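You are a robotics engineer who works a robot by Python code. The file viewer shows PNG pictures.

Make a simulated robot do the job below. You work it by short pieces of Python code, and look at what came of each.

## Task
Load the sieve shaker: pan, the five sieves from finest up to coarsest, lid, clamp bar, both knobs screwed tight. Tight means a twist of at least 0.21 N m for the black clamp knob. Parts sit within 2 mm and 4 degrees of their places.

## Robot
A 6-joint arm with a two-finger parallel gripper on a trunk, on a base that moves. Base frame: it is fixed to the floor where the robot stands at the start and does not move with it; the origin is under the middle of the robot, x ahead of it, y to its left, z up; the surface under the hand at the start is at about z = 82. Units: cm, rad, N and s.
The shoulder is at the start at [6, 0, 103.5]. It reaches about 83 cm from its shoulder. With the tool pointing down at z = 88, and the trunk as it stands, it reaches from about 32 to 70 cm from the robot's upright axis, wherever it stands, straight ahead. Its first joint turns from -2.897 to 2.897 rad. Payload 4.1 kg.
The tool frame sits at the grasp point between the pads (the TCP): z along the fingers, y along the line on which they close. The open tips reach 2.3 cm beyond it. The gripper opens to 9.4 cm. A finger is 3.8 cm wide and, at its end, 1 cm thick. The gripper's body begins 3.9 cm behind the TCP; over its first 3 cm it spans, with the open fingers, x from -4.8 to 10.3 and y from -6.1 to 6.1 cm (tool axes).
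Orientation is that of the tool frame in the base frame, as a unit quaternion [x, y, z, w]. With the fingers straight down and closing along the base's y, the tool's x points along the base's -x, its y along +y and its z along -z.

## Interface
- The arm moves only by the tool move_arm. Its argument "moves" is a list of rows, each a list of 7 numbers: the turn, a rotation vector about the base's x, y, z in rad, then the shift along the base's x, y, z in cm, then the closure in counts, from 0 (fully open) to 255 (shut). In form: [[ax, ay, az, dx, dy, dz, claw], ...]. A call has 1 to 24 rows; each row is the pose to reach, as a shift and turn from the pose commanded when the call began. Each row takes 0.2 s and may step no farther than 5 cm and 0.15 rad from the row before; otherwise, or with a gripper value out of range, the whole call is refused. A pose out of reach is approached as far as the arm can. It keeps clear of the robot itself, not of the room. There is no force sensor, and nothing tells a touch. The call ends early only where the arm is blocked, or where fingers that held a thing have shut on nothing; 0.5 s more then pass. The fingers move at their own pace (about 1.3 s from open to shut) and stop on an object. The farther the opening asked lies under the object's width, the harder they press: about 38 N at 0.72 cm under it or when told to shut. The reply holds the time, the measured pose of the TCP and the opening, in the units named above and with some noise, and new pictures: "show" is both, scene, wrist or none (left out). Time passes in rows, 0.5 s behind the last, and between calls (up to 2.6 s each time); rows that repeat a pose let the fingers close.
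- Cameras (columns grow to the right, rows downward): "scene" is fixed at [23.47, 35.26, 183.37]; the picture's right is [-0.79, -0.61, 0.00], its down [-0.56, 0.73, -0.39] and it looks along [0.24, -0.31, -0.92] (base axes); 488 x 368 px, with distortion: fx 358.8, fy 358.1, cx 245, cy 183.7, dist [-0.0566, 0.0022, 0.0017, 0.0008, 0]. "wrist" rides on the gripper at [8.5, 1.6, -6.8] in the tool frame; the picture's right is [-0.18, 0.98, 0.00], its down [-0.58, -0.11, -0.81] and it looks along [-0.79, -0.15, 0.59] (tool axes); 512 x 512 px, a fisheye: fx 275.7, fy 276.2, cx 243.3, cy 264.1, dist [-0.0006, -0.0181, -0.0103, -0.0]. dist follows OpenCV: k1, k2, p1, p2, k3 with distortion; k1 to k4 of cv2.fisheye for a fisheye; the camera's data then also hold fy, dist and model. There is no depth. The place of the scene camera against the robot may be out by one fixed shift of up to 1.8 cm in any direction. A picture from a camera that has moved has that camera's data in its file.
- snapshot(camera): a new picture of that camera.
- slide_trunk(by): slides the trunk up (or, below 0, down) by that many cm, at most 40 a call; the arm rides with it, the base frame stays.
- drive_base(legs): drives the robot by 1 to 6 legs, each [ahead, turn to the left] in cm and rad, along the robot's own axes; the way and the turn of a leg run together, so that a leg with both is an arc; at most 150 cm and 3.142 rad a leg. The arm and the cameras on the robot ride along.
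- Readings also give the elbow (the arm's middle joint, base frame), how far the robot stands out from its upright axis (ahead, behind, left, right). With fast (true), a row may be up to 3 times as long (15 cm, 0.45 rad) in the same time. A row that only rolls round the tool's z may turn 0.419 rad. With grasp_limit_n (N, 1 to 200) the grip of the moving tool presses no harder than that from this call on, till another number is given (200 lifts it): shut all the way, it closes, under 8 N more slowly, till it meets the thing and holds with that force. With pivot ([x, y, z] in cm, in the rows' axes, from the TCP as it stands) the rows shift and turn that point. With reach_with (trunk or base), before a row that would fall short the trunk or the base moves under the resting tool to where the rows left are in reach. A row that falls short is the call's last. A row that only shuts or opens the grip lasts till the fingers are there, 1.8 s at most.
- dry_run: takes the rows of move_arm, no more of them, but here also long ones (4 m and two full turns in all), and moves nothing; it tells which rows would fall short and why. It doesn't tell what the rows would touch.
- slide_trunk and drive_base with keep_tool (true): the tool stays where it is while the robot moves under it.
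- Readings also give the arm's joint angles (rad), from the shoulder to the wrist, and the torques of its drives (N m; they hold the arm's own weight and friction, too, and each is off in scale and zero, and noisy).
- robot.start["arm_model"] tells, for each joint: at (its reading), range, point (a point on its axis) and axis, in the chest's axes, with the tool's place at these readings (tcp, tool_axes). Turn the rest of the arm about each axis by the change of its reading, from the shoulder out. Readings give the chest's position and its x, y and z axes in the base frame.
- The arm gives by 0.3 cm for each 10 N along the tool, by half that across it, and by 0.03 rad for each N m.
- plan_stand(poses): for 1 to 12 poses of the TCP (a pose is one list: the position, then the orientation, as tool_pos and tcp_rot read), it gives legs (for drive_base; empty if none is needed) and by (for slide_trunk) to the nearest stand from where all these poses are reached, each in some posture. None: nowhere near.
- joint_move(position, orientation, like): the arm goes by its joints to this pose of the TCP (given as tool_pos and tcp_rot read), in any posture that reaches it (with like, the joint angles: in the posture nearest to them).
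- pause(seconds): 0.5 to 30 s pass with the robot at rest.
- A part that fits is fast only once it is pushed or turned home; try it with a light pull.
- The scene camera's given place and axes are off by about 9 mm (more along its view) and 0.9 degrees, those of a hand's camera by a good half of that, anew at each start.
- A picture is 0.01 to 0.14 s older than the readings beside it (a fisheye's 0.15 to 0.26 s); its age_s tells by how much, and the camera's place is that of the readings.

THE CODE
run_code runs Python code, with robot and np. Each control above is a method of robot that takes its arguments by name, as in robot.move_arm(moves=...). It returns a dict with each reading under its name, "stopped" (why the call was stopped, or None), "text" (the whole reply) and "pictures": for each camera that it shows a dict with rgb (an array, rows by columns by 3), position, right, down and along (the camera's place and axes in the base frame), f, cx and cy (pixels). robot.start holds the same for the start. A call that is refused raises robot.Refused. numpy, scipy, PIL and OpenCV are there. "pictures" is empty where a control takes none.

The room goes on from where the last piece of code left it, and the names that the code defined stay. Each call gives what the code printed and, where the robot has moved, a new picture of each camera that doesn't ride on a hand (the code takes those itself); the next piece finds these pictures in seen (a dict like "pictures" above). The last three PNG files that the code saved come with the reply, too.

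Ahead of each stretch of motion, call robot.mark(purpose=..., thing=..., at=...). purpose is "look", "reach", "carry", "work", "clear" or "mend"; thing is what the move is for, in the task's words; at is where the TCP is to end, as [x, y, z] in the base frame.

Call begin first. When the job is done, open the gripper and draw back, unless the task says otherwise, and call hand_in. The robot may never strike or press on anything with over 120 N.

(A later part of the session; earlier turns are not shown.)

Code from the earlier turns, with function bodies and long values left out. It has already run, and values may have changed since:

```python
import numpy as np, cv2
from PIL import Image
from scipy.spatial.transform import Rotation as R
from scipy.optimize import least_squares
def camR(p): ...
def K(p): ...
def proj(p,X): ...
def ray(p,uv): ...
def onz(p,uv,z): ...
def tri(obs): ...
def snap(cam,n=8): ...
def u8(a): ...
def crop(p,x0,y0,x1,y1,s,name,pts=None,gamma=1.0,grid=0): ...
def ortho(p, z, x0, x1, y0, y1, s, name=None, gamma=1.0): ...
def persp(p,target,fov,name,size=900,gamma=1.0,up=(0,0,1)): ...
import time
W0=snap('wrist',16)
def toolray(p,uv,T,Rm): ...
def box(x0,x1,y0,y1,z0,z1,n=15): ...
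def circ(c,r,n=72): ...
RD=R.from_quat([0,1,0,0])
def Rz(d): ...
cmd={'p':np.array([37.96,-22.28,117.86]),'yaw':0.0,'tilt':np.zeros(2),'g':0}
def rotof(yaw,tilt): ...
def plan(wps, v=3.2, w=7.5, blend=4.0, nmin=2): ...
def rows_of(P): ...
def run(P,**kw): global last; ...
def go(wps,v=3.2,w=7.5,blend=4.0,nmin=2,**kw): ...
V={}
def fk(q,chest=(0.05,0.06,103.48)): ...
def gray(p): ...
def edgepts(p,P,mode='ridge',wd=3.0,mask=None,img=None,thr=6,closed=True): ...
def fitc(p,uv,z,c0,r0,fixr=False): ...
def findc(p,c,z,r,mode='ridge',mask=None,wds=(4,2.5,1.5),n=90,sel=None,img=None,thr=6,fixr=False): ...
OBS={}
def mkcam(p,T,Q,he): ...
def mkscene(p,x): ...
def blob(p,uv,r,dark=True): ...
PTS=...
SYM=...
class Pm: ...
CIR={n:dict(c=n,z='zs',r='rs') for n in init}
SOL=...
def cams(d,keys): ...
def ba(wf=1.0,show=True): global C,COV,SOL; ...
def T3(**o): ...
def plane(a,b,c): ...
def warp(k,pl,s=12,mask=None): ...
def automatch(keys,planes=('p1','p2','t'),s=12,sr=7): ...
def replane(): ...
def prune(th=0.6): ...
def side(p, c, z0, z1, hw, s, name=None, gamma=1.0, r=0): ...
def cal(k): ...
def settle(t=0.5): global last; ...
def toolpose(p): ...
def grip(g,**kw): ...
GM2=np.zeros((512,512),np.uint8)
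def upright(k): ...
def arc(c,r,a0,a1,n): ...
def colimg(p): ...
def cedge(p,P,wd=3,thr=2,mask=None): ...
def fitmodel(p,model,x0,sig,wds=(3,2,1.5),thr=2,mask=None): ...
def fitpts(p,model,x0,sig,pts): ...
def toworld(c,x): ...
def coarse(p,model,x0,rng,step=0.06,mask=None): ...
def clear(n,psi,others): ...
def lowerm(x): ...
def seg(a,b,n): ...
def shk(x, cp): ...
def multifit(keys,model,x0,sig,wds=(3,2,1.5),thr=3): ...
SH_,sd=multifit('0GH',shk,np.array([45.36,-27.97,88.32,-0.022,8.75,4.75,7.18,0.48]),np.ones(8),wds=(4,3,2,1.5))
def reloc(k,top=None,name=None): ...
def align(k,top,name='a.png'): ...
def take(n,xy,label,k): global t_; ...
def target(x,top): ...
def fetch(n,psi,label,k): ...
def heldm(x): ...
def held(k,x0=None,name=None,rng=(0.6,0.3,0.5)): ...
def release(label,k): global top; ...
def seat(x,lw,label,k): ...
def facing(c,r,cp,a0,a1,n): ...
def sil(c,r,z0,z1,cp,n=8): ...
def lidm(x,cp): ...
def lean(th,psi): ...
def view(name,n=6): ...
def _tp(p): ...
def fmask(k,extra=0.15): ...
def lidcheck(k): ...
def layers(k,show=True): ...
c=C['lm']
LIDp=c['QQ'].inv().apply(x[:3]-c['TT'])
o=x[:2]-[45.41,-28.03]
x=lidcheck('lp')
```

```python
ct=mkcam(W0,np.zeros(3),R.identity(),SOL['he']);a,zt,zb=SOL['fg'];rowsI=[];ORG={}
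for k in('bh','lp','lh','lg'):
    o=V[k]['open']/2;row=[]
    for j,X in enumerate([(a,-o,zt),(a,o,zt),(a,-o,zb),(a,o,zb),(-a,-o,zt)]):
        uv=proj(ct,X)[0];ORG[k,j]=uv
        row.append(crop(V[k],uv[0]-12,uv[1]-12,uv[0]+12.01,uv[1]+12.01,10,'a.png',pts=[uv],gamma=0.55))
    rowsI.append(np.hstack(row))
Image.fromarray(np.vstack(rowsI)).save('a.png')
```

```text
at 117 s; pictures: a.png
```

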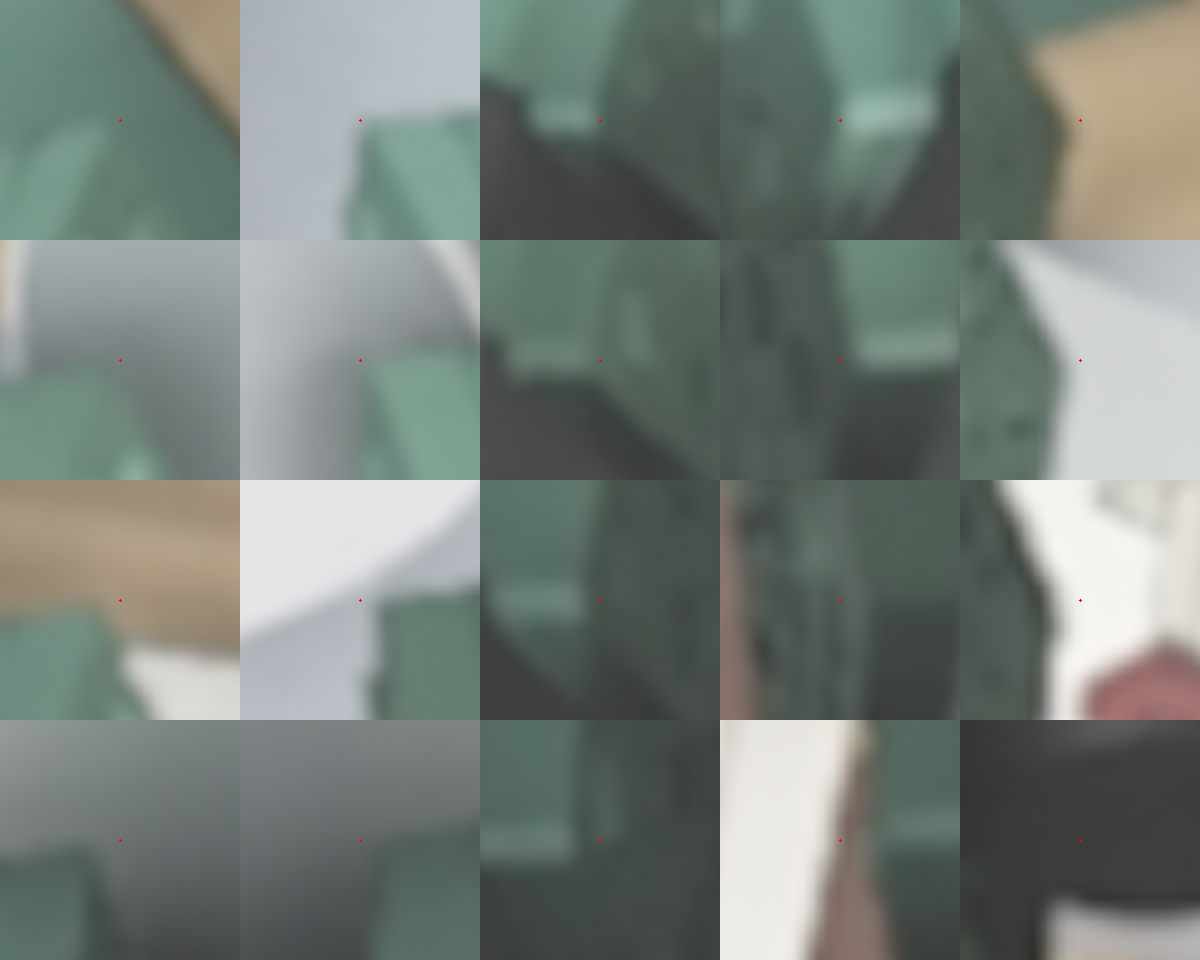

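```python
offs={'bh':[(-0.8,.3),(.5,-.2),(-.1,-.1),(0,-.5),(-1.2,.8)],'lp':[(-.7,.5),(.5,-.6),(-.2,0),(1.6,-.7),(-1.7,1)],'lh':[(-2,.4),(1.7,-.4),(-1.5,.1),(2.7,-.8),(-2.6,1.5)],'lg':[(-2.5,.4),(2.5,-.4),(-2.5,.4),(4,-1)]}
FO=[(V[k]['open']/2,j,ORG[k,j]+d) for k,ds in offs.items() for j,d in enumerate(ds)]+[(4.7,5,np.array([351.3,225.5]))]
SOL_old=dict(SOL);C_old=dict(C);SH_old=SH_.copy()
SOL['fg']=np.r_[SOL['fg'][:3],0.1]
def ba(wf=1.0,show=True):
    keys=sorted({k for k,n in OBS}|{k for o in PTS.values() for k in o});P=Pm()
    for k in keys:
        if k[0]!='S':V[k]['tp']=toolpose(V[k]);P.add('v'+k,SOL.get('v'+k,np.zeros(6)))
    for n in ['he','sc','fg']+sorted({v for k,n in OBS for v in CIR[n].values()}):P.add(n,SOL[n])
    names=list(PTS);idx={k:np.array([i for i,n in enumerate(names) if k in PTS[n]],int) for k in keys}
    UV={k:np.array([PTS[names[i]][k] for i in idx[k]]).reshape(-1,2) for k in keys}
    I=dict(right=(1,0,0),down=(0,1,0),along=(0,0,1))
    RC={k:ray({**V[k],**I},UV[k]) if len(UV[k]) else np.zeros((0,3)) for k in keys};RO={kn:ray({**V[kn[0]],**I},e) for kn,e in OBS.items()}
    def f(x,ret=False):
        d=P.d(x);C=cams(d,keys);r=[];M={k:camR(C[k]) for k in keys}
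        for (k,n),e in RO.items():
            c=CIR[n];o=C[k]['position'];ry=e@M[k].T;t=(d[c['z']][0]-o[2])/ry[:,2];X=o[:2]+ry[:,:2]*t[:,None]-d[c['c']]
            rr=np.linalg.norm(X,axis=1);tg=np.c_[-X[:,1],X[:,0],0*rr]/rr[:,None];nn=np.cross(tg,ry);nn/=np.linalg.norm(nn,axis=1)[:,None]
            r.append((rr-d[c['r']][0])*abs(np.sum(nn[:,:2]*X,1)/rr)/t*C[k]['f']/0.4*min(1,np.sqrt(15/len(e))))
        W={k:RC[k]@M[k].T for k in keys};X=None
        for it in range(2):
            Am=np.zeros((len(names),3,3));b=np.zeros((len(names),3))
            for k in keys:
                m=np.eye(3)-W[k][:,:,None]*W[k][:,None,:]
                if X is not None:m=m*((C[k]['f']/np.linalg.norm(X[idx[k]]-C[k]['position'],axis=1))**2)[:,None,None]
                Am[idx[k]]+=m;b[idx[k]]+=m@C[k]['position']
            X=np.linalg.solve(Am,b[:,:,None])[:,:,0]
        pe={}
        for k in keys:
            v=X[idx[k]]-C[k]['position'];e=np.cross(v/np.linalg.norm(v,axis=1)[:,None],W[k])*C[k]['f'];pe[k]=np.linalg.norm(e,axis=1);r.append(e.ravel()/0.35)
        ct=mkcam(W0,np.zeros(3),R.identity(),d['he']);a,zt,zb,po=d['fg']
        fe=[(proj(ct,[[(a,-o-po,zt),(a,o+po,zt),(a,-o-po,zb),(a,o+po,zb),(-a,-o-po,zt),(-a,o+po,zt)][j] for o,j,u in FO])-[u for o,j,u in FO]).ravel()]
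        for l,rt in SYM:
            q=ray(ct,[l,rt]);an=np.arctan2(q[:,2],-q[:,0]);fe.append([(an[0]-an[1])*220])
        fe=np.concatenate(fe);r.append(fe*wf/0.8);r.append((d['fg']-[1.9,2.3,-2.5,0.1])/[0.05,0.04,2,0.2])
        r.append(d['he']/[.7,.5,.7,.01,.01,.01]);r.append(d['sc']/[1.5,1.5,1.5,.02,.02,.02])
        for k in keys:
            if k[0]!='S':r.append(d['v'+k]/[.05,.05,.05,.0012,.0012,.0012])
        if ret:return C,dict(zip(names,X)),pe,fe
        return np.concatenate(r)
    o=least_squares(f,np.array(P.x),loss='soft_l1',f_scale=2,x_scale='jac',max_nfev=8);d=P.d(o.x);SOL.update(d)
    Cn,X,pe,fe=f(o.x,True);C.update(Cn);SOL['X']=X;sd=P.d(np.sqrt(np.diag(np.linalg.inv(o.jac.T@o.jac))));SOL['pe']={k:dict(zip([names[i] for i in idx[k]],pe[k])) for k in keys}
    print('cost',o.cost,len(o.fun))
    for n in (d if show else['he','fg']):print(n,d[n]*([1,1,1,57.3,57.3,57.3] if len(d[n])==6 else 1),'+-',sd[n]*([1,1,1,57.3,57.3,57.3] if len(d[n])==6 else 1))
    if show:print({n:x for n,x in X.items() if not n.startswith('_')});print({k:(len(e),round(float(np.sqrt(np.mean(e**2))),2)) for k,e in pe.items() if len(e)});print('fing',fe)
for k in('M','rg','eg','bg','yg','ya'):V[k]['mask']=GM2
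fmask('lh')
t=time.time()
automatch(['0','A','B','D','G','H','S','M','rg','eg','bg','lh','lg','lp','ya'])
ba(1,False);prune();ba(0.001,False);print(time.time()-t)
```

```text
cost 115.445275836482 3720
he [-0.818 -0.134  0.571  0.209  0.197  0.122] +- [0.032 0.012 0.053 0.032 0.062 0.058]
fg [ 1.838  2.298 -2.833  0.106] +- [0.019 0.04  0.047 0.012]
cost 101.40795349294362 3720
he [-0.839 -0.126  0.216  0.211  0.218  0.137] +- [0.051 0.057 0.448 0.038 0.065 0.094]
fg [ 1.9    2.3   -2.534  0.1  ] +- [0.05  0.04  1.955 0.2  ]
14.162308931350708
at 117 s; pictures: none, as the robot has not moved
```

```python
ba(1);replane()
```

```text
cost 225.33672460116225 3720
v0 [ 0.019  0.02  -0.033  0.079  0.077  0.117] +- [0.035 0.034 0.038 0.044 0.052 0.04 ]
vA [-0.139 -0.115  0.024 -0.125 -0.085 -0.038] +- [0.032 0.032 0.028 0.05  0.059 0.041]
vB [ 0.008  0.032 -0.037  0.012  0.021  0.1  ] +- [0.028 0.028 0.026 0.054 0.055 0.05 ]
vD [ 0.006  0.001  0.007 -0.06  -0.055 -0.011] +- [0.03  0.03  0.027 0.052 0.061 0.054]
vF [ 0.042  0.04  -0.004  0.004  0.006  0.014] +- [0.043 0.036 0.041 0.068 0.068 0.068]
vG [ 0.001  0.058  0.059 -0.007 -0.002 -0.044] +- [0.029 0.029 0.033 0.051 0.05  0.042]
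vH [-0.057 -0.031 -0.019 -0.025 -0.016 -0.034] +- [0.031 0.029 0.035 0.063 0.06  0.046]
vbg [ 0.048 -0.006  0.019  0.05  -0.009  0.008] +- [0.038 0.038 0.031 0.058 0.067 0.056]
vlg [-0.007 -0.011 -0.01   0.002  0.003 -0.005] +- [0.049 0.046 0.046 0.069 0.068 0.068]
vlh [-0.015  0.006  0.009  0.     0.    -0.008] +- [0.042 0.037 0.036 0.063 0.066 0.064]
vlp [ 0.025 -0.004 -0.002 -0.006 -0.012 -0.01 ] +- [0.036 0.035 0.036 0.053 0.058 0.054]
vrg [-0.003 -0.008 -0.023  0.01   0.016 -0.007] +- [0.049 0.039 0.04  0.068 0.066 0.064]
vya [ 0.015 -0.011  0.015  0.021 -0.017 -0.044] +- [0.034 0.034 0.035 0.054 0.058 0.054]
he [-0.838 -0.127  0.218  0.211  0.219  0.137] +- [0.036 0.013 0.091 0.033 0.063 0.06 ]
sc [ 0.676 -0.533  0.056  0.141 -0.658  0.459] +- [0.248 0.148 0.166 0.078 0.144 0.066]
fg [ 1.843  2.215 -3.147  0.109] +- [0.028 0.07  0.088 0.014]
blue [57.23  10.794] +- [0.051 0.029]
cf [ 52.388 -28.031] +- [0.062 0.045]
cn [ 38.098 -27.736] +- [0.038 0.04 ]
green [58.183 20.125] +- [0.054 0.034]
grey [56.824 30.558] +- [0.058 0.044]
pan [47.62  19.755] +- [0.047 0.033]
pan2 [40.233 17.561] +- [0.046 0.033]
rc [0.971] +- [0.006]
rec [ 45.243 -27.901] +- [0.052 0.047]
red [47.056 39.784] +- [0.057 0.056]
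ro [3.95] +- [0.023]
rrec [3.797] +- [0.021]
rs [3.888] +- [0.007]
yellow [46.693 28.961] +- [0.049 0.039]
zc [104.829] +- [0.1]
zp [87.24] +- [0.102]
zrec [88.817] +- [0.144]
zs [87.131] +- [0.098]
{'k1': array([48.675,  8.489, 85.683]), 'k2': array([39.506,  9.544, 85.617]), 'b1': array([38.183, 26.175, 85.916]), 'b2': array([37.954, 33.35 , 85.889]), 'b3': array([37.711, 40.542, 85.916])}
{'0': (161, 0.1), 'A': (80, 0.1), 'B': (19, 0.13), 'D': (1, 0.2), 'F': (2, 0.11), 'G': (40, 0.07), 'H': (17, 0.1), 'S': (193, 0.07), 'bg': (7, 0.1), 'lg': (1, 0.06), 'lh': (17, 0.07), 'lp': (51, 0.05), 'rg': (2, 0.11), 'ya': (44, 0.05)}
fing [ 1.906 -4.328 -2.297 -3.988 -0.406 -1.411  0.122 -1.716  1.579 -4.844  0.67  -4.454 -0.773 -3.719 -1.369 -1.644 -0.144 -1.715  1.171 -5.094  1.17  -4.302
 -1.031 -4.021 -0.875 -1.794 -0.397 -1.679  1.483 -5.608  0.366 -4.228 -0.496 -4.191 -1.238 -2.113 -0.593 -1.48  -1.27  -1.719 -0.544 -0.103  0.133  0.063
  1.382  1.15 ]
p1 87 0.0409841450681851 [72.39  21.194 94.904] [-0.868  0.001  0.496]
p2 82 0.031886668973837004 [ 72.85  -22.721  94.06 ] [-0.869 -0.     0.495]
mat 23 82.5230002742943 0.03072719949983326
at 117 s; pictures: none, as the robot has not moved
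```

```python
dz=0.571-SOL['he'][2];SOL['he'][2]=0.571;SOL['fg'][:]=[1.838,2.298,-2.833,0.106];SOL['sc'][2]-=dz
for n in('zc','zp','zrec','zs'):SOL[n]=SOL[n]-dz
ba(1,False);ba(1);replane()
SH_,sd=multifit('0GH',shk,SH_old+np.r_[-0.14,0.06,0.15,0,0,0,0,0],np.ones(8),wds=(4,3,2,1.5));print(SH_,sd)
AX=SH_[:2].copy();top=SH_[2]+15.6
```

```text
cost 115.44527583646118 3720
he [-0.818 -0.134  0.571  0.209  0.197  0.122] +- [0.032 0.012 0.053 0.032 0.062 0.058]
fg [ 1.838  2.298 -2.833  0.106] +- [0.019 0.04  0.047 0.012]
cost 115.44527583646118 3720
v0 [ 0.022  0.023 -0.04   0.076  0.078  0.111] +- [0.035 0.034 0.038 0.043 0.052 0.039]
vA [-0.14  -0.114  0.022 -0.131 -0.08  -0.039] +- [0.032 0.032 0.028 0.05  0.058 0.04 ]
vB [ 0.002  0.038 -0.037  0.007  0.022  0.102] +- [0.028 0.028 0.026 0.054 0.055 0.05 ]
vD [ 0.003  0.008  0.009 -0.066 -0.053 -0.008] +- [0.03  0.03  0.026 0.052 0.061 0.054]
vF [ 0.042  0.043 -0.004  0.004  0.006  0.015] +- [0.043 0.037 0.041 0.068 0.068 0.068]
vG [ 0.008  0.05   0.059 -0.006 -0.002 -0.05 ] +- [0.028 0.029 0.033 0.051 0.05  0.042]
vH [-0.047 -0.041 -0.017 -0.026 -0.017 -0.04 ] +- [0.03  0.029 0.035 0.063 0.06  0.047]
vbg [ 0.054 -0.009  0.022  0.052 -0.011  0.006] +- [0.039 0.038 0.031 0.058 0.067 0.056]
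vlg [-0.009 -0.016 -0.013  0.002  0.005 -0.007] +- [0.049 0.047 0.047 0.069 0.068 0.068]
vlh [-0.017  0.006  0.01  -0.001  0.001 -0.009] +- [0.042 0.037 0.036 0.063 0.066 0.064]
vlp [ 0.013  0.005 -0.002  0.003 -0.006 -0.002] +- [0.035 0.035 0.036 0.053 0.058 0.054]
vrg [-0.003 -0.006 -0.021  0.009  0.015 -0.006] +- [0.049 0.039 0.04  0.068 0.065 0.064]
vya [ 0.02  -0.016  0.015  0.02  -0.019 -0.052] +- [0.034 0.034 0.035 0.054 0.058 0.055]
he [-0.818 -0.134  0.571  0.209  0.197  0.122] +- [0.032 0.012 0.053 0.032 0.062 0.058]
sc [ 0.64  -0.554 -0.306  0.144 -0.67   0.473] +- [0.247 0.148 0.15  0.078 0.144 0.065]
fg [ 1.838  2.298 -2.833  0.106] +- [0.019 0.04  0.047 0.012]
blue [57.216 10.788] +- [0.048 0.029]
cf [ 52.379 -28.032] +- [0.06  0.045]
cn [ 38.086 -27.737] +- [0.036 0.039]
green [58.168 20.118] +- [0.051 0.033]
grey [56.807 30.551] +- [0.056 0.043]
pan [47.606 19.744] +- [0.045 0.032]
pan2 [40.222 17.548] +- [0.044 0.033]
rc [0.971] +- [0.006]
rec [ 45.236 -27.903] +- [0.05  0.047]
red [47.037 39.773] +- [0.055 0.055]
ro [3.948] +- [0.023]
rrec [3.797] +- [0.021]
rs [3.888] +- [0.007]
yellow [46.676 28.949] +- [0.047 0.038]
zc [104.476] +- [0.068]
zp [86.892] +- [0.07]
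zrec [88.467] +- [0.124]
zs [86.784] +- [0.065]
{'k1': array([48.663,  8.481, 85.335]), 'k2': array([39.496,  9.534, 85.269]), 'b1': array([38.168, 26.162, 85.565]), 'b2': array([37.937, 33.337, 85.54 ]), 'b3': array([37.692, 40.528, 85.568])}
{'0': (161, 0.1), 'A': (80, 0.09), 'B': (19, 0.13), 'D': (1, 0.2), 'F': (2, 0.11), 'G': (40, 0.07), 'H': (17, 0.11), 'S': (193, 0.07), 'bg': (7, 0.11), 'lg': (1, 0.08), 'lh': (17, 0.07), 'lp': (51, 0.05), 'rg': (2, 0.1), 'ya': (44, 0.05)}
fing [ 0.43  -0.011 -0.173  0.251 -0.106 -0.067  0.341 -0.018  0.81  -0.702 -0.414 -0.074  0.686  0.59  -0.989 -0.166  0.103  0.049  0.698 -0.844  0.39   0.096
 -0.011  0.324 -0.445 -0.242 -0.142  0.097  1.212 -1.311  0.12   0.169 -0.133  0.201 -0.744 -0.467 -0.339  0.274  0.097  2.556 -0.561 -0.112  0.135  0.014
  1.344  1.135]
p1 87 0.04113344645987286 [72.371 21.19  94.561] [ 0.869 -0.001 -0.496]
p2 82 0.03193265463215698 [ 72.84  -22.718  93.718] [-0.869 -0.     0.495]
mat 23 82.17682137682041 0.03028691195399643
[ 45.273 -27.965  88.387  -0.027   8.792   4.798   7.182   0.574] 0.20811541061783556
at 117 s; pictures: none, as the robot has not moved
```

```python
for k in('rg','yg','yh','bg','bh'):
    if k not in('rg','bg'):cal(k)
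def barm(x,cp=None):
    # x: centre of top face, yaw, hl, hw, r small, r big, roll, pitch
    Rw=R.from_rotvec([0,0,x[3]])*R.from_rotvec([x[8],x[9],0]);l,w=x[4:6]
    return [Rw.apply(P)+x[:3] for P in(seg((-l+.2,w,0),(l-.2,w,0),50),seg((-l+.2,-w,0),(l-.2,-w,0),50),seg((-l,-w+.2,0),(-l,w-.2,0),12),seg((l,-w+.2,0),(l,w-.2,0),12),arc((-7.19,0,0),x[6],0,340,18),arc((7.19,0,0),x[6],0,340,18),arc((0,0,0),x[7],0,345,24))]
xb,sd=multifit(['A','B','D','F','rg','yg'],barm,np.array([37.93,33.34,85.55,np.radians(91.9),8.8,1.6,0.53,0.92,0,0]),np.r_[np.ones(8),1e-4,1e-4]);print(xb,np.degrees(xb[3]),sd)
def studm(x,cp):
    L=[]
    for c in(x[0:2],x[2:4]):L+=sil(c,x[5],x[4]-1.8,x[4]-0.25,cp,10)+[arc((*c,x[4]),x[6],0,330,12),facing((*c,x[7]),x[8],cp,-130,130,24)]
    return L
for k in('la','ls','lm'):
    m=fmask(k).copy();c=cal(k);cv2.fillConvexPoly(V[k]['mask'],cv2.convexHull(np.round(proj(c,circ(c['TT']+c['QQ'].apply(LIDp),4.4))).astype(np.int32)),1);reloc(k,top);V[k]['mask']=m
xs,sd=multifit(['la','ls','lm','0'],studm,np.array([38.09,-27.76,52.45,-28.15,107.25,0.39,0.3,104.47,0.97]),np.ones(9),wds=(2,1.5,1.2));print(xs,sd,np.hypot(*(xs[:2]-xs[2:4])))
cmd['p']=cmd['p']+[-0.19,0.07,-0.06]
psi=float(np.degrees(xb[3]));p=cmd['p']
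robot.mark(purpose='reach',thing='clamp bar',at=[float(xb[0]),float(xb[1]),87.15])
P=plan([[p[0],p[1],113.5,-40,90,*lean(4,-40)],[44,-12,112.5,-12,90,0,0],[xb[0],xb[1],97,psi,90],[xb[0],xb[1],89.6,psi,90]],4.1,8,[2.5,8,4]);print(len(P))
dr=robot.dry_run(moves=rows_of(P))['text'];assert dr.startswith('every row'),dr
run(P);settle();view('ch',8);c=cal('ch');fmask('ch')
xb2,sd=multifit(['ch'],barm,xb,np.r_[1,1,.05,1,np.ones(6)*1e-4],wds=(5,3,2,1.5));print(xb2,np.degrees(xb2[3]),sd,c['TT'])
crop(c,0,0,512,400,2.2,'a.png',grid=20,pts=np.vstack([proj(c,P) for P in barm(xb2)]))
```

```text
[37.933 33.362 85.592  1.604  8.8    1.589  0.497  0.85  -0.    -0.   ] 91.91438792465773 0.30220954575082287
reloc la [ 0.014 -0.006  0.082] [ 0.025  0.008 -0.033] 108 0.17 TT-cmd [-0.198  0.111 -0.088]
reloc ls [-0.011 -0.063  0.058] [ 0.021  0.013 -0.07 ] 110 0.16 TT-cmd [-0.136  0.134  0.159]
reloc lm [ 0.015 -0.041  0.09 ] [ 0.019  0.002 -0.05 ] 112 0.2 TT-cmd [-0.204  0.184  0.008]
[ 38.094 -27.727  52.403 -28.075 107.29    0.393   0.305 104.535   0.981] 0.31717912311463126 14.313543979631135
22
t 122.2 rows 22 cmd [37.933 33.362 89.6  ] 91.9 err [ 0.137 -0.202  0.06 ] [0.08  0.082 0.192] open 6.07 stopped None
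  q [-0.801, 0.55, 0.0, 1.791, 0.003, 0.803, -0.808] tau [-0.59, -15.48, 0.12, -6.41, -0.05, -0.14, -0.12] chest [-0.05, 0.07, 103.56]
t 122.7 err [ 0.187 -0.192  0.03 ] fk [ 0.207 -0.147  0.111] open 6.07 tau [-1.03, -15.24, 0.09, -6.64, 0.02, -0.11, -0.05]
[37.863 33.324 85.602  1.601  8.8    1.589  0.497  0.85  -0.    -0.   ] 91.74591946938502 0.31243382916160073 [38.058 33.213 89.73 ]
at 123 s; pictures: scene, a.png
```

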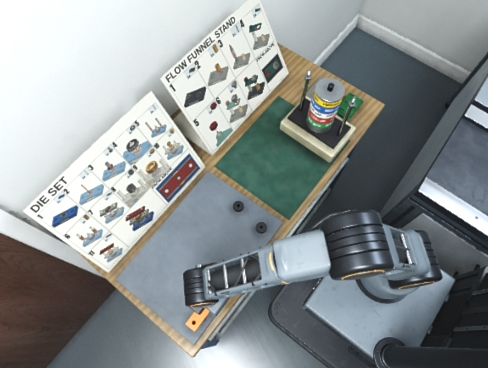

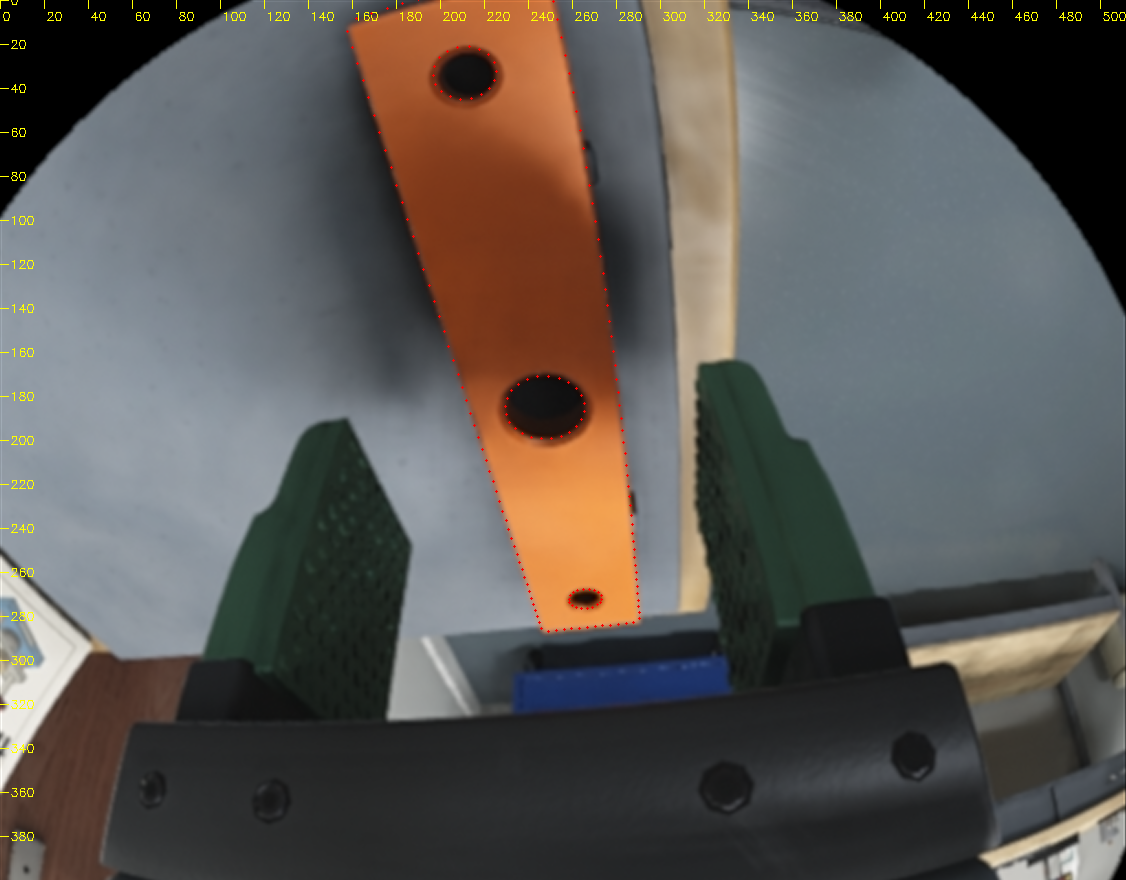

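```python
go([[37.84,33.37,87.2,91.75,125]],v=1.2)
grip(255,grasp_limit_n=30)
view('cg',8);c=cal('cg');fmask('cg')
xb3,sd=multifit(['cg'],barm,np.r_[xb2[:6],0.56,0.93,0,0],np.r_[1,1,1,1,1e-4,1e-4,.05,.05,.01,.01],wds=(5,3,2,1.5));print(xb3,np.degrees(xb3[3]),sd,c['TT'])
crop(c,0,0,512,400,2.2,'a.png',grid=20,pts=np.vstack([proj(c,P) for P in barm(xb3)]))
```

```text
t 123.9 rows 5 cmd [37.84 33.37 87.2 ] 91.8 err [-0.04  0.07 -0.03] [-0.002  0.162  0.357] open 4.75 stopped None
  q [-0.808, 0.604, 0.0, 1.794, 0.003, 0.744, -0.801] tau [-1.42, -16.22, 0.45, -5.94, -0.07, -0.09, -0.03] chest [-0.04, 0.08, 103.56]
t 125.1 rows 1 cmd [37.84 33.37 87.2 ] 91.8 err [-0.04  0.09 -0.04] [-0.002  0.162  0.357] open 3.19 stopped None
  q [-0.81, 0.606, 0.0, 1.794, 0.002, 0.744, -0.799] tau [-1.24, -16.02, 0.05, -6.41, 0.08, -0.13, -0.08] chest [-0.05, 0.07, 103.56]
[37.831 33.341 85.63   1.607  8.8    1.589  0.519  0.877 -0.006 -0.009] 92.08706158844947 0.31986093325723564 [37.826 33.508 87.146]
at 125 s; pictures: scene, a.png
```

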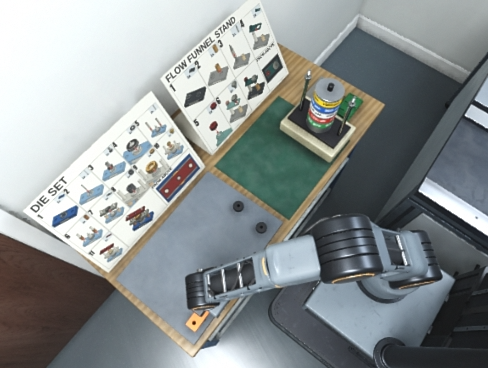

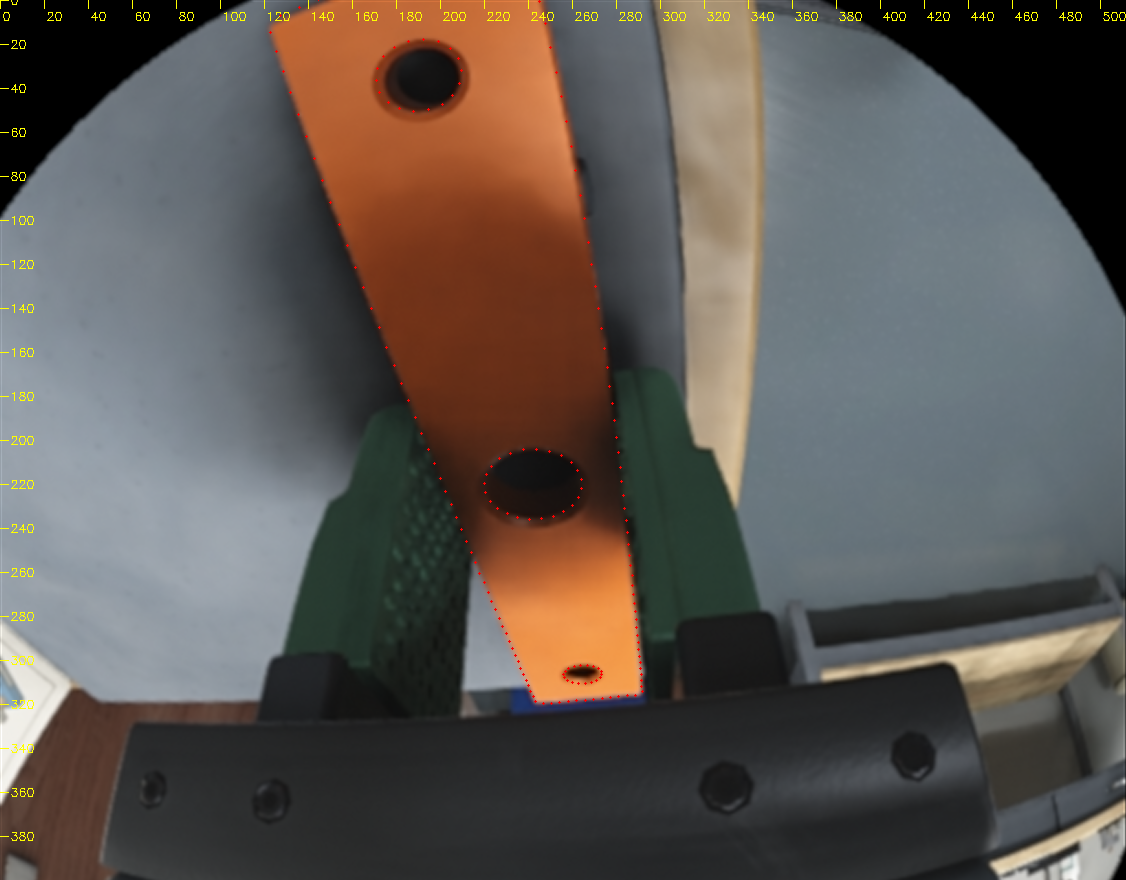

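```python
MID=np.array([45.265,-27.93]);PSI=-1.5
tb=np.r_[MID+0.17*np.array([np.cos(np.radians(PSI)),np.sin(np.radians(PSI))]),106.9]
robot.mark(purpose='carry',thing='clamp bar',at=[float(a) for a in tb])
P=plan([[37.84,33.37,96,91.75],[44.5,-12,114,8],[tb[0],tb[1],114.5,PSI],[tb[0],tb[1],110.6,PSI]],3.8,7.5,[4,8,3]);print(len(P))
dr=robot.dry_run(moves=rows_of(P))['text'];assert dr.startswith('every row'),dr
run(P);settle();view('ca',10);c=cal('ca')
crop(c,0,0,512,400,2.2,'a.png',grid=20,pts=np.vstack([proj(c,P) for P in studm(xs,c['position'])]),gamma=0.8)
crop(c,150,0,240,80,10,'b.png',grid=10,gamma=0.7)
```

```text
22
t 130.2 rows 22 cmd [ 45.435 -27.934 110.6  ] -1.5 err [-0.165 -0.266 -0.27 ] [ 0.342 -0.119  0.01 ] open 3.19 stopped None
  q [0.621, 0.372, 0.0, 1.4, 0.005, 1.37, -0.597] tau [-1.23, -15.9, 0.17, -8.56, 0.06, -0.17, -0.04] chest [-0.05, 0.05, 103.56]
t 130.7 err [-0.165 -0.266 -0.22 ] fk [ 0.035 -0.106 -0.227] open 3.19 tau [-1.24, -15.58, 0.23, -8.78, 0.02, -0.02, -0.06]
at 131 s; pictures: scene, a.png, b.png
```

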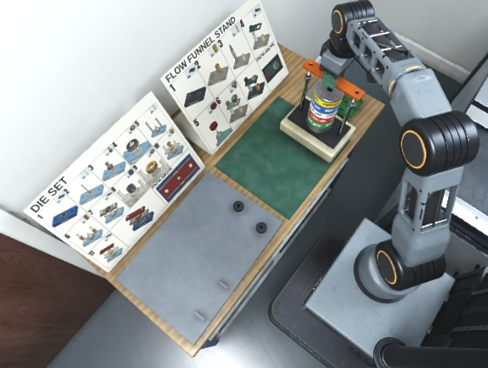

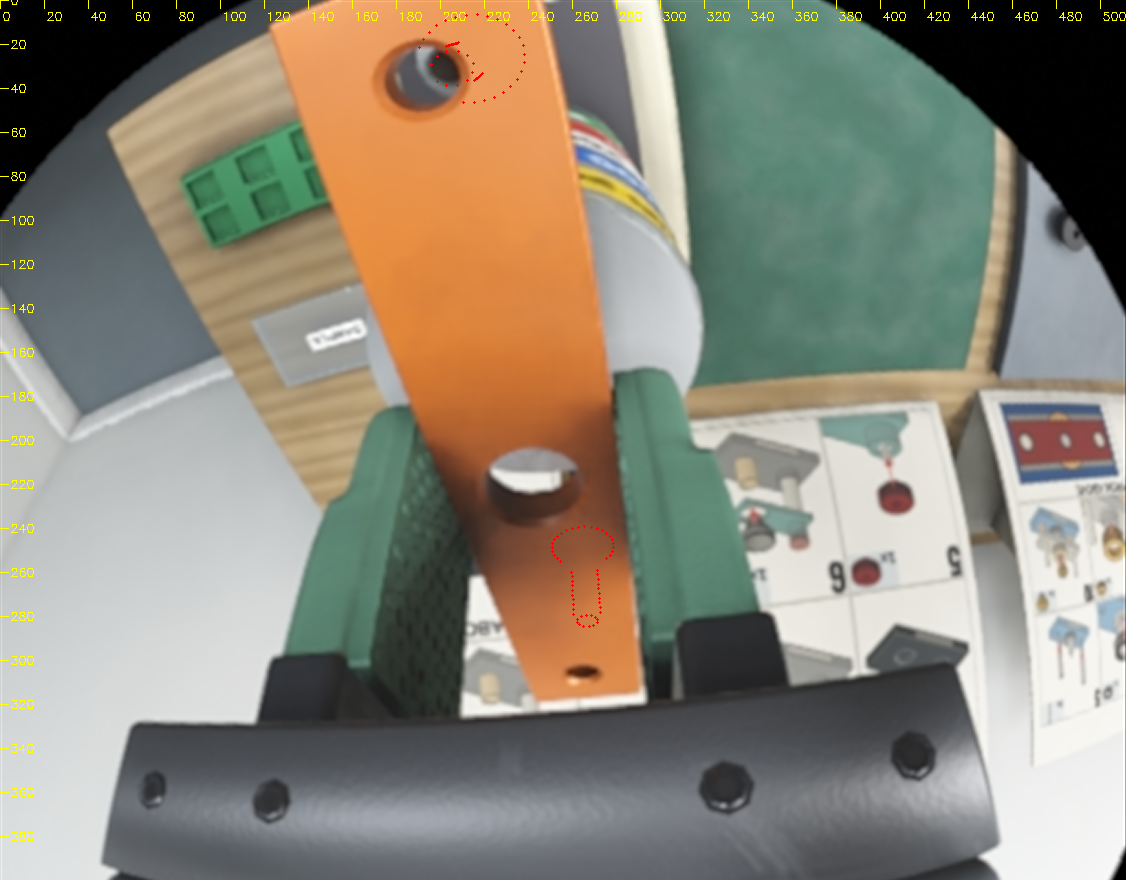

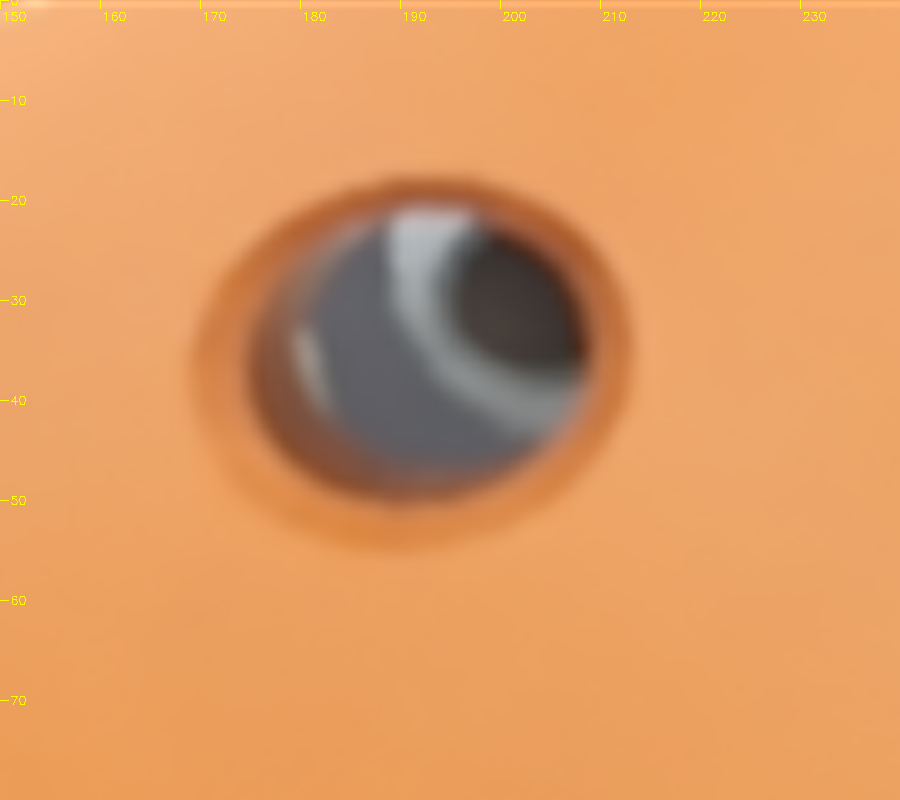

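```python
def featloc(k,extra=None,prior=(.08,.0015)):
    global PTS
    keep=PTS;PTS={};cal(k)
    try:automatch(['0','A','G','S','ya',k],planes=('p2','t'),sr=9);M={n:o for n,o in PTS.items() if k in o and len(o)>=3}
    finally:PTS=keep
    X=[];U=[]
    for n,o in M.items():
        if 'S' not in o:continue
        x,r=tri([(C[j],u) for j,u in o.items() if j!=k])
        if np.abs(r).max()<0.4:X.append(x);U.append(o[k])
    X=np.array(X).reshape(-1,3);U=np.array(U).reshape(-1,2)
    T,Q=V[k]['tp'];mk=lambda e:mkcam(V[k],T+e[:3],R.from_rotvec(e[3:])*Q,SOL['he']);x=np.zeros(6);m=V[k]['mask']
    for wd in(3,2,1.5):
        c=mk(x);Ms=shk(SH_,c['position']);E=[cedge(c,P,wd,4,m) for P in Ms]
        def f(y):
            cc=mk(y);return np.concatenate([(proj(cc,X)-U).ravel()/0.3]+[np.sum((proj(cc,P[kk])-e)*n,1)/0.7 for P,(e,kk,n) in zip(Ms,E) if len(kk)]+[y/np.repeat(prior,3)])
        o=least_squares(f,x,loss='soft_l1',f_scale=1.0,x_scale=[1,1,1,.02,.02,.02]);x=o.x
    C[k]=mk(x);print('featloc',k,len(X),x[:3],np.degrees(x[3:]),round(np.median(abs(o.fun)),2),'TT-cmd',C[k]['TT']-V[k]['cmd']['p']);return C[k]
def hull(m,c,P):cv2.fillConvexPoly(m,cv2.convexHull(np.round(proj(c,P)).astype(np.int32)),1)
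c=C['cg'];BARp=c['QQ'].inv().apply(xb3[:3]-c['TT'])
def barcheck(k,name='a.png'):
    c=cal(k);m=fmask(k);m0=m.copy()
    for x0 in np.arange(-9,9,2.):hull(m,c,c['TT']+c['QQ'].apply(BARp+box(x0,x0+2,-1.75,1.75,-0.1,1.0,4)))
    hull(m,c,np.vstack([circ((*AX,z),4.3) for z in np.linspace(88.4,104.6,6)]));hull(m,c,circ((*xs[2:4],104.5),1.3))
    c=featloc(k);V[k]['mask']=m0;b=c['TT']+c['QQ'].apply(BARp);yaw=(c['QQ']*RD.inv()).as_rotvec()[2]
    x,sd=multifit([k],barm,np.r_[b,yaw,8.8,1.589,0.58,0.95,0,0],np.r_[1,1,1,1,1e-4,1e-4,.02,.02,.01,.02],wds=(2,1.5,1.2),thr=1.5);print('bar',x,np.degrees(x[[3,8,9]]),sd)
    crop(c,100,0,380,330,3.2,name,grid=20,pts=np.vstack([proj(c,P) for P in barm(x)+[circ((*xs[:2],xs[4]),0.3,16),circ((*xs[2:4],xs[4]),0.3,8)]]),gamma=0.8)
    Rw=R.from_rotvec([0,0,x[3]])*R.from_rotvec([x[8],x[9],0]);H_=Rw.apply([(-7.19,0,-.9),(7.19,0,-.9)])+x[:3];print('holes',H_);return x,H_
xb4,H_=barcheck('ca');c=C['ca']
uv=np.array([(196,24.5),(194.6,29),(195.8,33),(199.5,36.3),(205,37.6)]);print(fitc(c,uv,107.29,(38.1,-27.7),0.305,True))
x,sd=multifit(['ca'],lambda x,cp:[arc((x[0],x[1],104.52),3.98,85,150,20)],np.array([45.25,-28]),np.ones(2));print('lid',x,sd)
print(xs[:4],SH_[:2]+7.19*np.array([[-1],[1]])*[np.cos(SH_[3]),np.sin(SH_[3])])
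```

```text
featloc ca 26 [ 0.042  0.037 -0.011] [-0.032 -0.043  0.007] 0.14 TT-cmd [-0.057 -0.14  -0.143]
bar [ 45.213 -28.05  108.941  -0.026   8.8     1.589   0.513   0.888  -0.003  -0.007] [-1.501 -0.189 -0.397] 0.2854870294246617
holes [[ 38.032 -27.865 107.991]
 [ 52.407 -28.242 108.091]]
(array([ 38.063, -27.707,   0.305]), array([ 0.016, -0.001, -0.009, -0.003,  0.017]))
lid [ 44.891 -28.06 ] 0.1577259627863075
[ 38.094 -27.727  52.403 -28.075] [[ 38.085 -27.768]
 [ 52.46  -28.162]]
at 131 s; pictures: a.png
```

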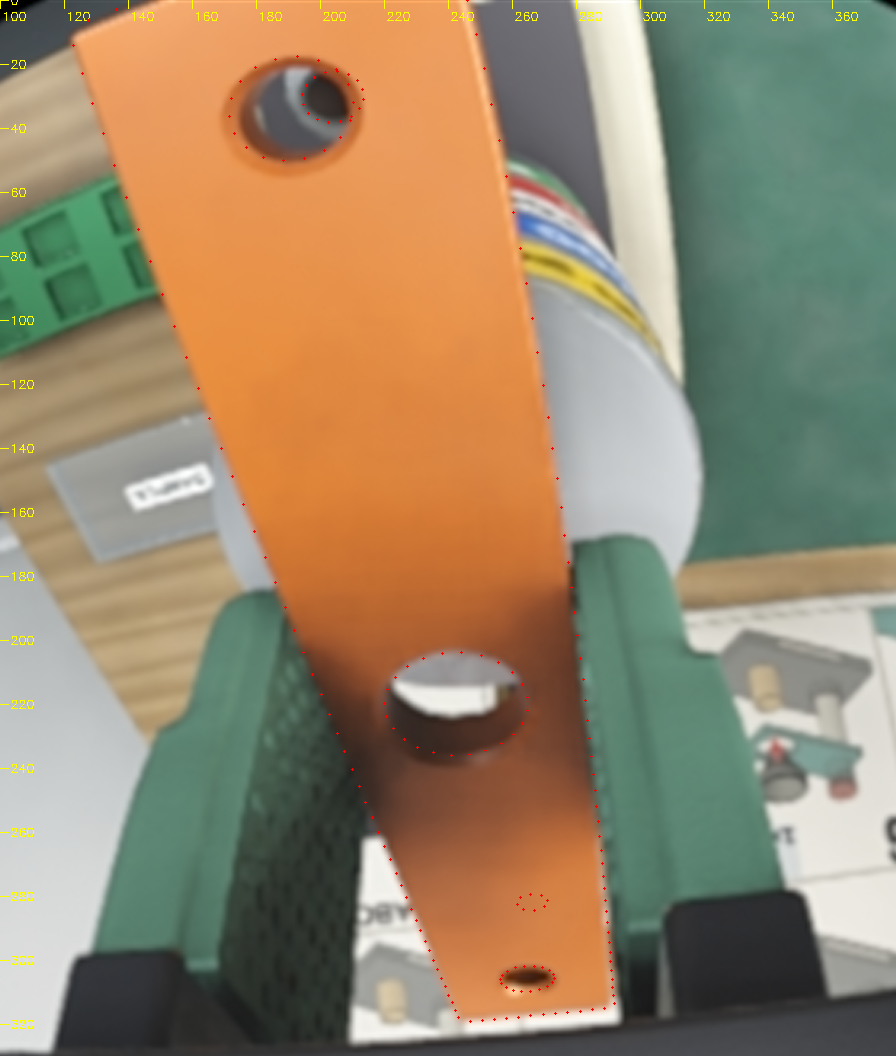

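```python
go([[45.43,-27.89,110.0,-1.45],[45.43,-27.89,109.0,-1.45]],v=0.45,blend=0.3)
view('cb',6);xb5,H_=barcheck('cb')
```

```text
t 132.1 rows 6 cmd [ 45.43 -27.89 109.  ] -1.4 err [-0.15 -0.07 -0.14] [ 0.342 -0.119 -0.04 ] open 3.19 stopped None
  q [0.621, 0.377, 0.0, 1.438, 0.005, 1.328, -0.599] tau [-1.17, -16.04, 0.28, -8.44, -0.1, -0.02, -0.04] chest [-0.04, 0.06, 103.56]
featloc cb 26 [0.087 0.038 0.102] [ 0.031 -0.054 -0.01 ] 0.14 TT-cmd [-0.042 -0.098 -0.   ]
bar [ 45.222 -27.964 107.496  -0.026   8.8     1.589   0.511   0.878   0.     -0.006] [-1.503  0.021 -0.342] 0.3043487873788255
holes [[ 38.04  -27.776 106.553]
 [ 52.414 -28.153 106.639]]
at 132 s; pictures: scene, a.png
```

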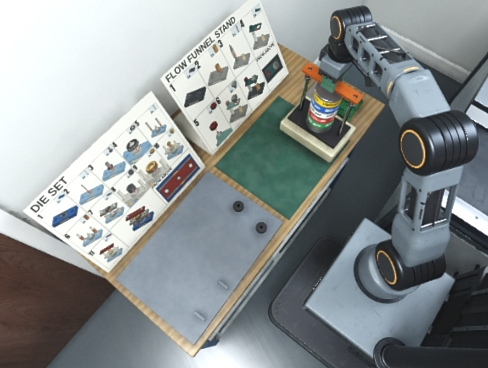

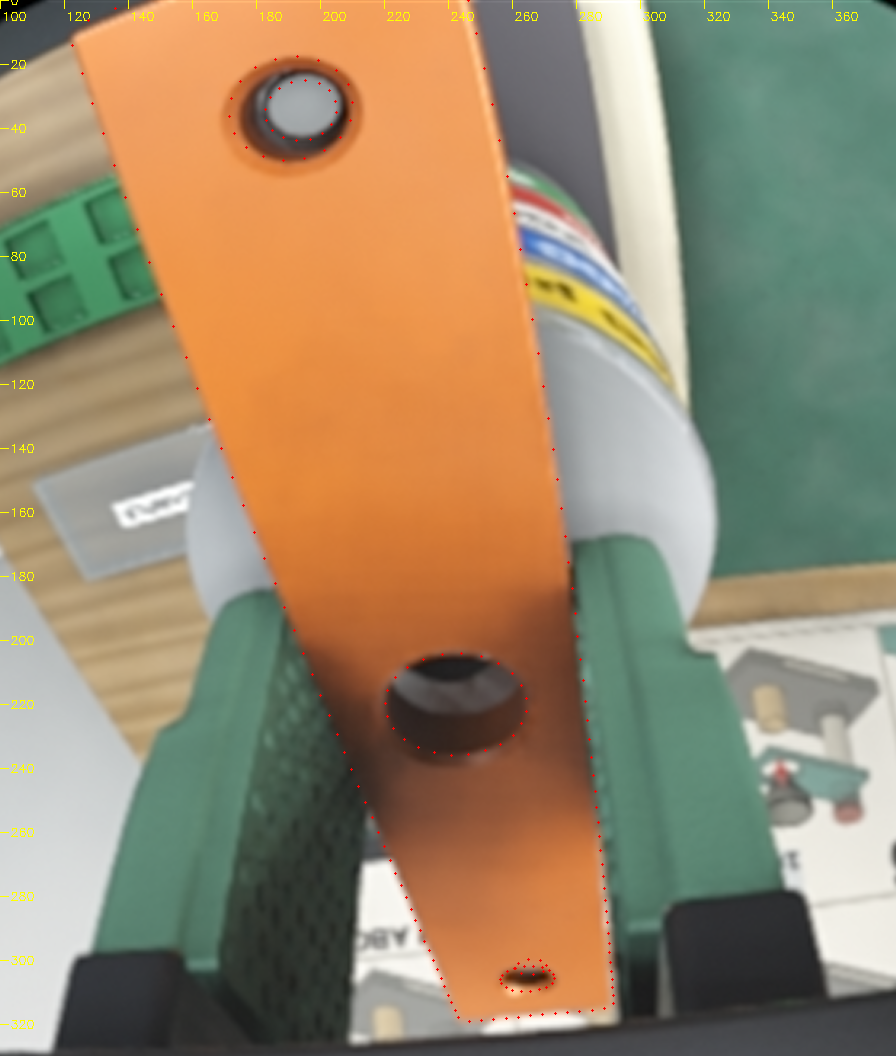

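```python
go([[45.43,-27.88,107.0,-1.45]],v=0.55)
view('cc',6);xb5,H_=barcheck('cc');print(V['cc']['tp'][0])
```

```text
t 133.6 rows 6 cmd [ 45.43 -27.88 107.  ] -1.4 err [-0.02 -0.05  0.  ] [ 0.344 -0.004 -0.154] open 3.19 stopped None
  q [0.618, 0.384, 0.0, 1.485, 0.003, 1.272, -0.593] tau [-1.67, -14.82, -0.05, -7.25, 0.03, -0.11, -0.04] chest [-0.06, 0.06, 103.57]
featloc cc 26 [0.075 0.013 0.097] [ 0.02  -0.068  0.075] 0.15 TT-cmd [ 0.005 -0.037  0.127]
bar [ 45.35  -27.902 105.645  -0.028   8.8     1.589   0.579   0.993   0.019  -0.001] [-1.613  1.116 -0.055] 0.21062447692702588
holes [[ 38.164 -27.682 104.738]
 [ 52.538 -28.087 104.752]]
[ 45.36 -27.93 107.03]
at 134 s; pictures: scene, a.png
```

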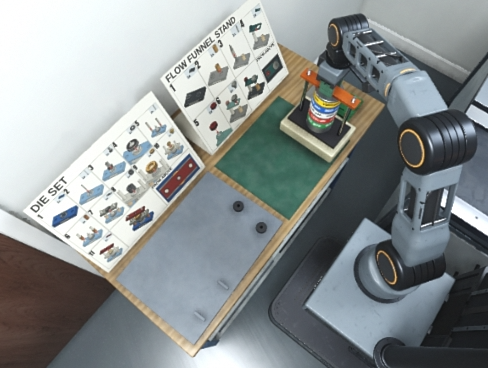

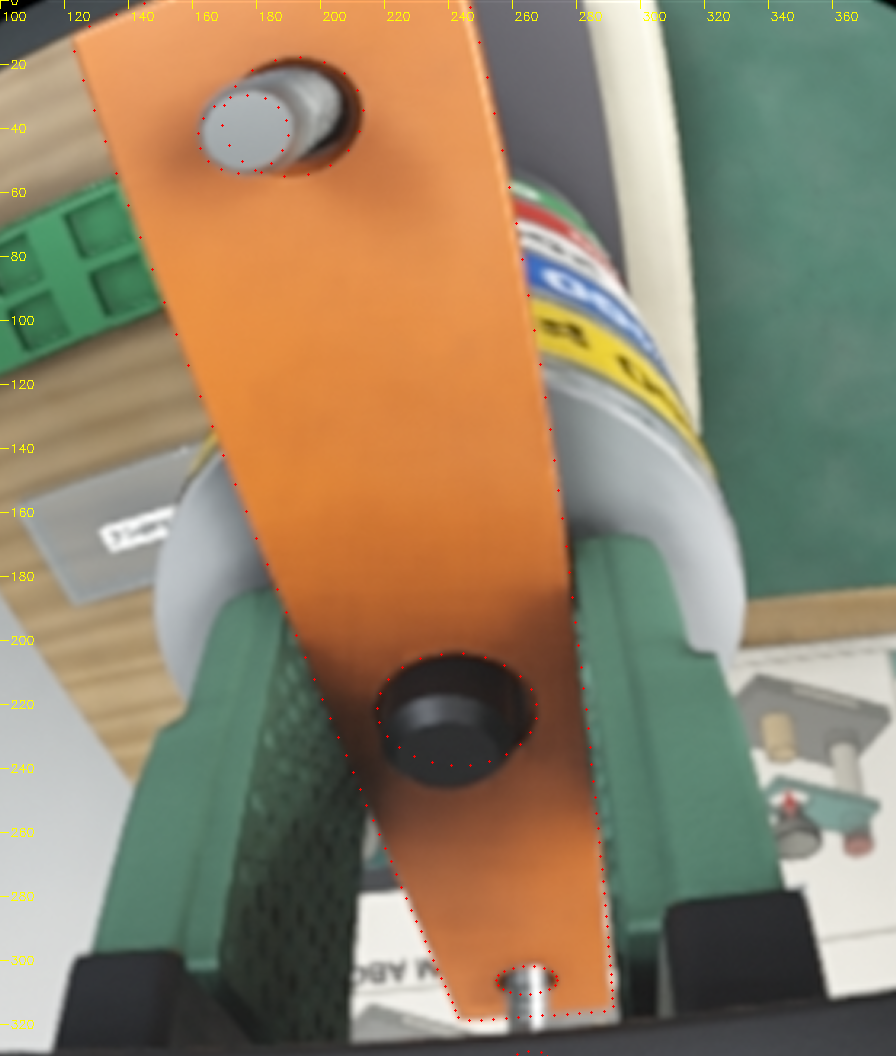

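```python
robot.mark(purpose='clear',thing='clamp bar',at=[45.4,-27.9,113.5])
run(np.array([np.r_[cmd['p']+[0,0,0.1],cmd['yaw'],120,0,0]]))
view('cd',8);xb5,H_=barcheck('cd');c=C['cd']
m=V['cd']['mask'];m0=m.copy()
for x0 in np.arange(-9,9,2.):hull(m,c,c['TT']+c['QQ'].apply(BARp+box(x0,x0+2,-1.75,1.75,-0.1,1.2,4)))
x,sd=multifit(['cd'],lambda x,cp:[arc((x[0],x[1],104.5),3.98,60,300,120)],np.array([45.25,-28]),np.ones(2),wds=(3,2,1.5));print('lid',x,sd);V['cd']['mask']=m0
k1=SOL['X']['k1'];k2=SOL['X']['k2']
Image.fromarray(np.vstack([np.hstack([side(C[k],q,81.5,87.5,2.4,60,gamma=0.55) for k in ks]) for q,ks in((k1,('F','B','bg','0')),(k2,('F','A','0','cd')))])).save('b.png')
```

```text
t 134.5 rows 1 cmd [ 45.43 -27.88 107.1 ] -1.4 err [ 0.01 -0.08 -0.1 ] [ 0.344 -0.004 -0.154] open 4.99 stopped None
  q [0.618, 0.384, 0.0, 1.484, 0.003, 1.276, -0.593] tau [-1.28, -14.98, 0.52, -8.3, 0.01, -0.01, -0.04] chest [-0.05, 0.06, 103.56]
featloc cd 15 [ 0.05   0.031 -0.006] [-0.048 -0.04   0.018] 0.27 TT-cmd [-0.045  0.002 -0.037]
bar [ 45.295 -27.875 105.484  -0.031   8.8     1.589   0.576   1.      0.024   0.002] [-1.75   1.35   0.113] 0.30153105795481033
holes [[ 38.107 -27.635 104.599]
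 [ 52.481 -28.074 104.57 ]]
lid [ 45.226 -27.966] 0.22397291225678911
at 135 s; pictures: scene, a.png, b.png
```

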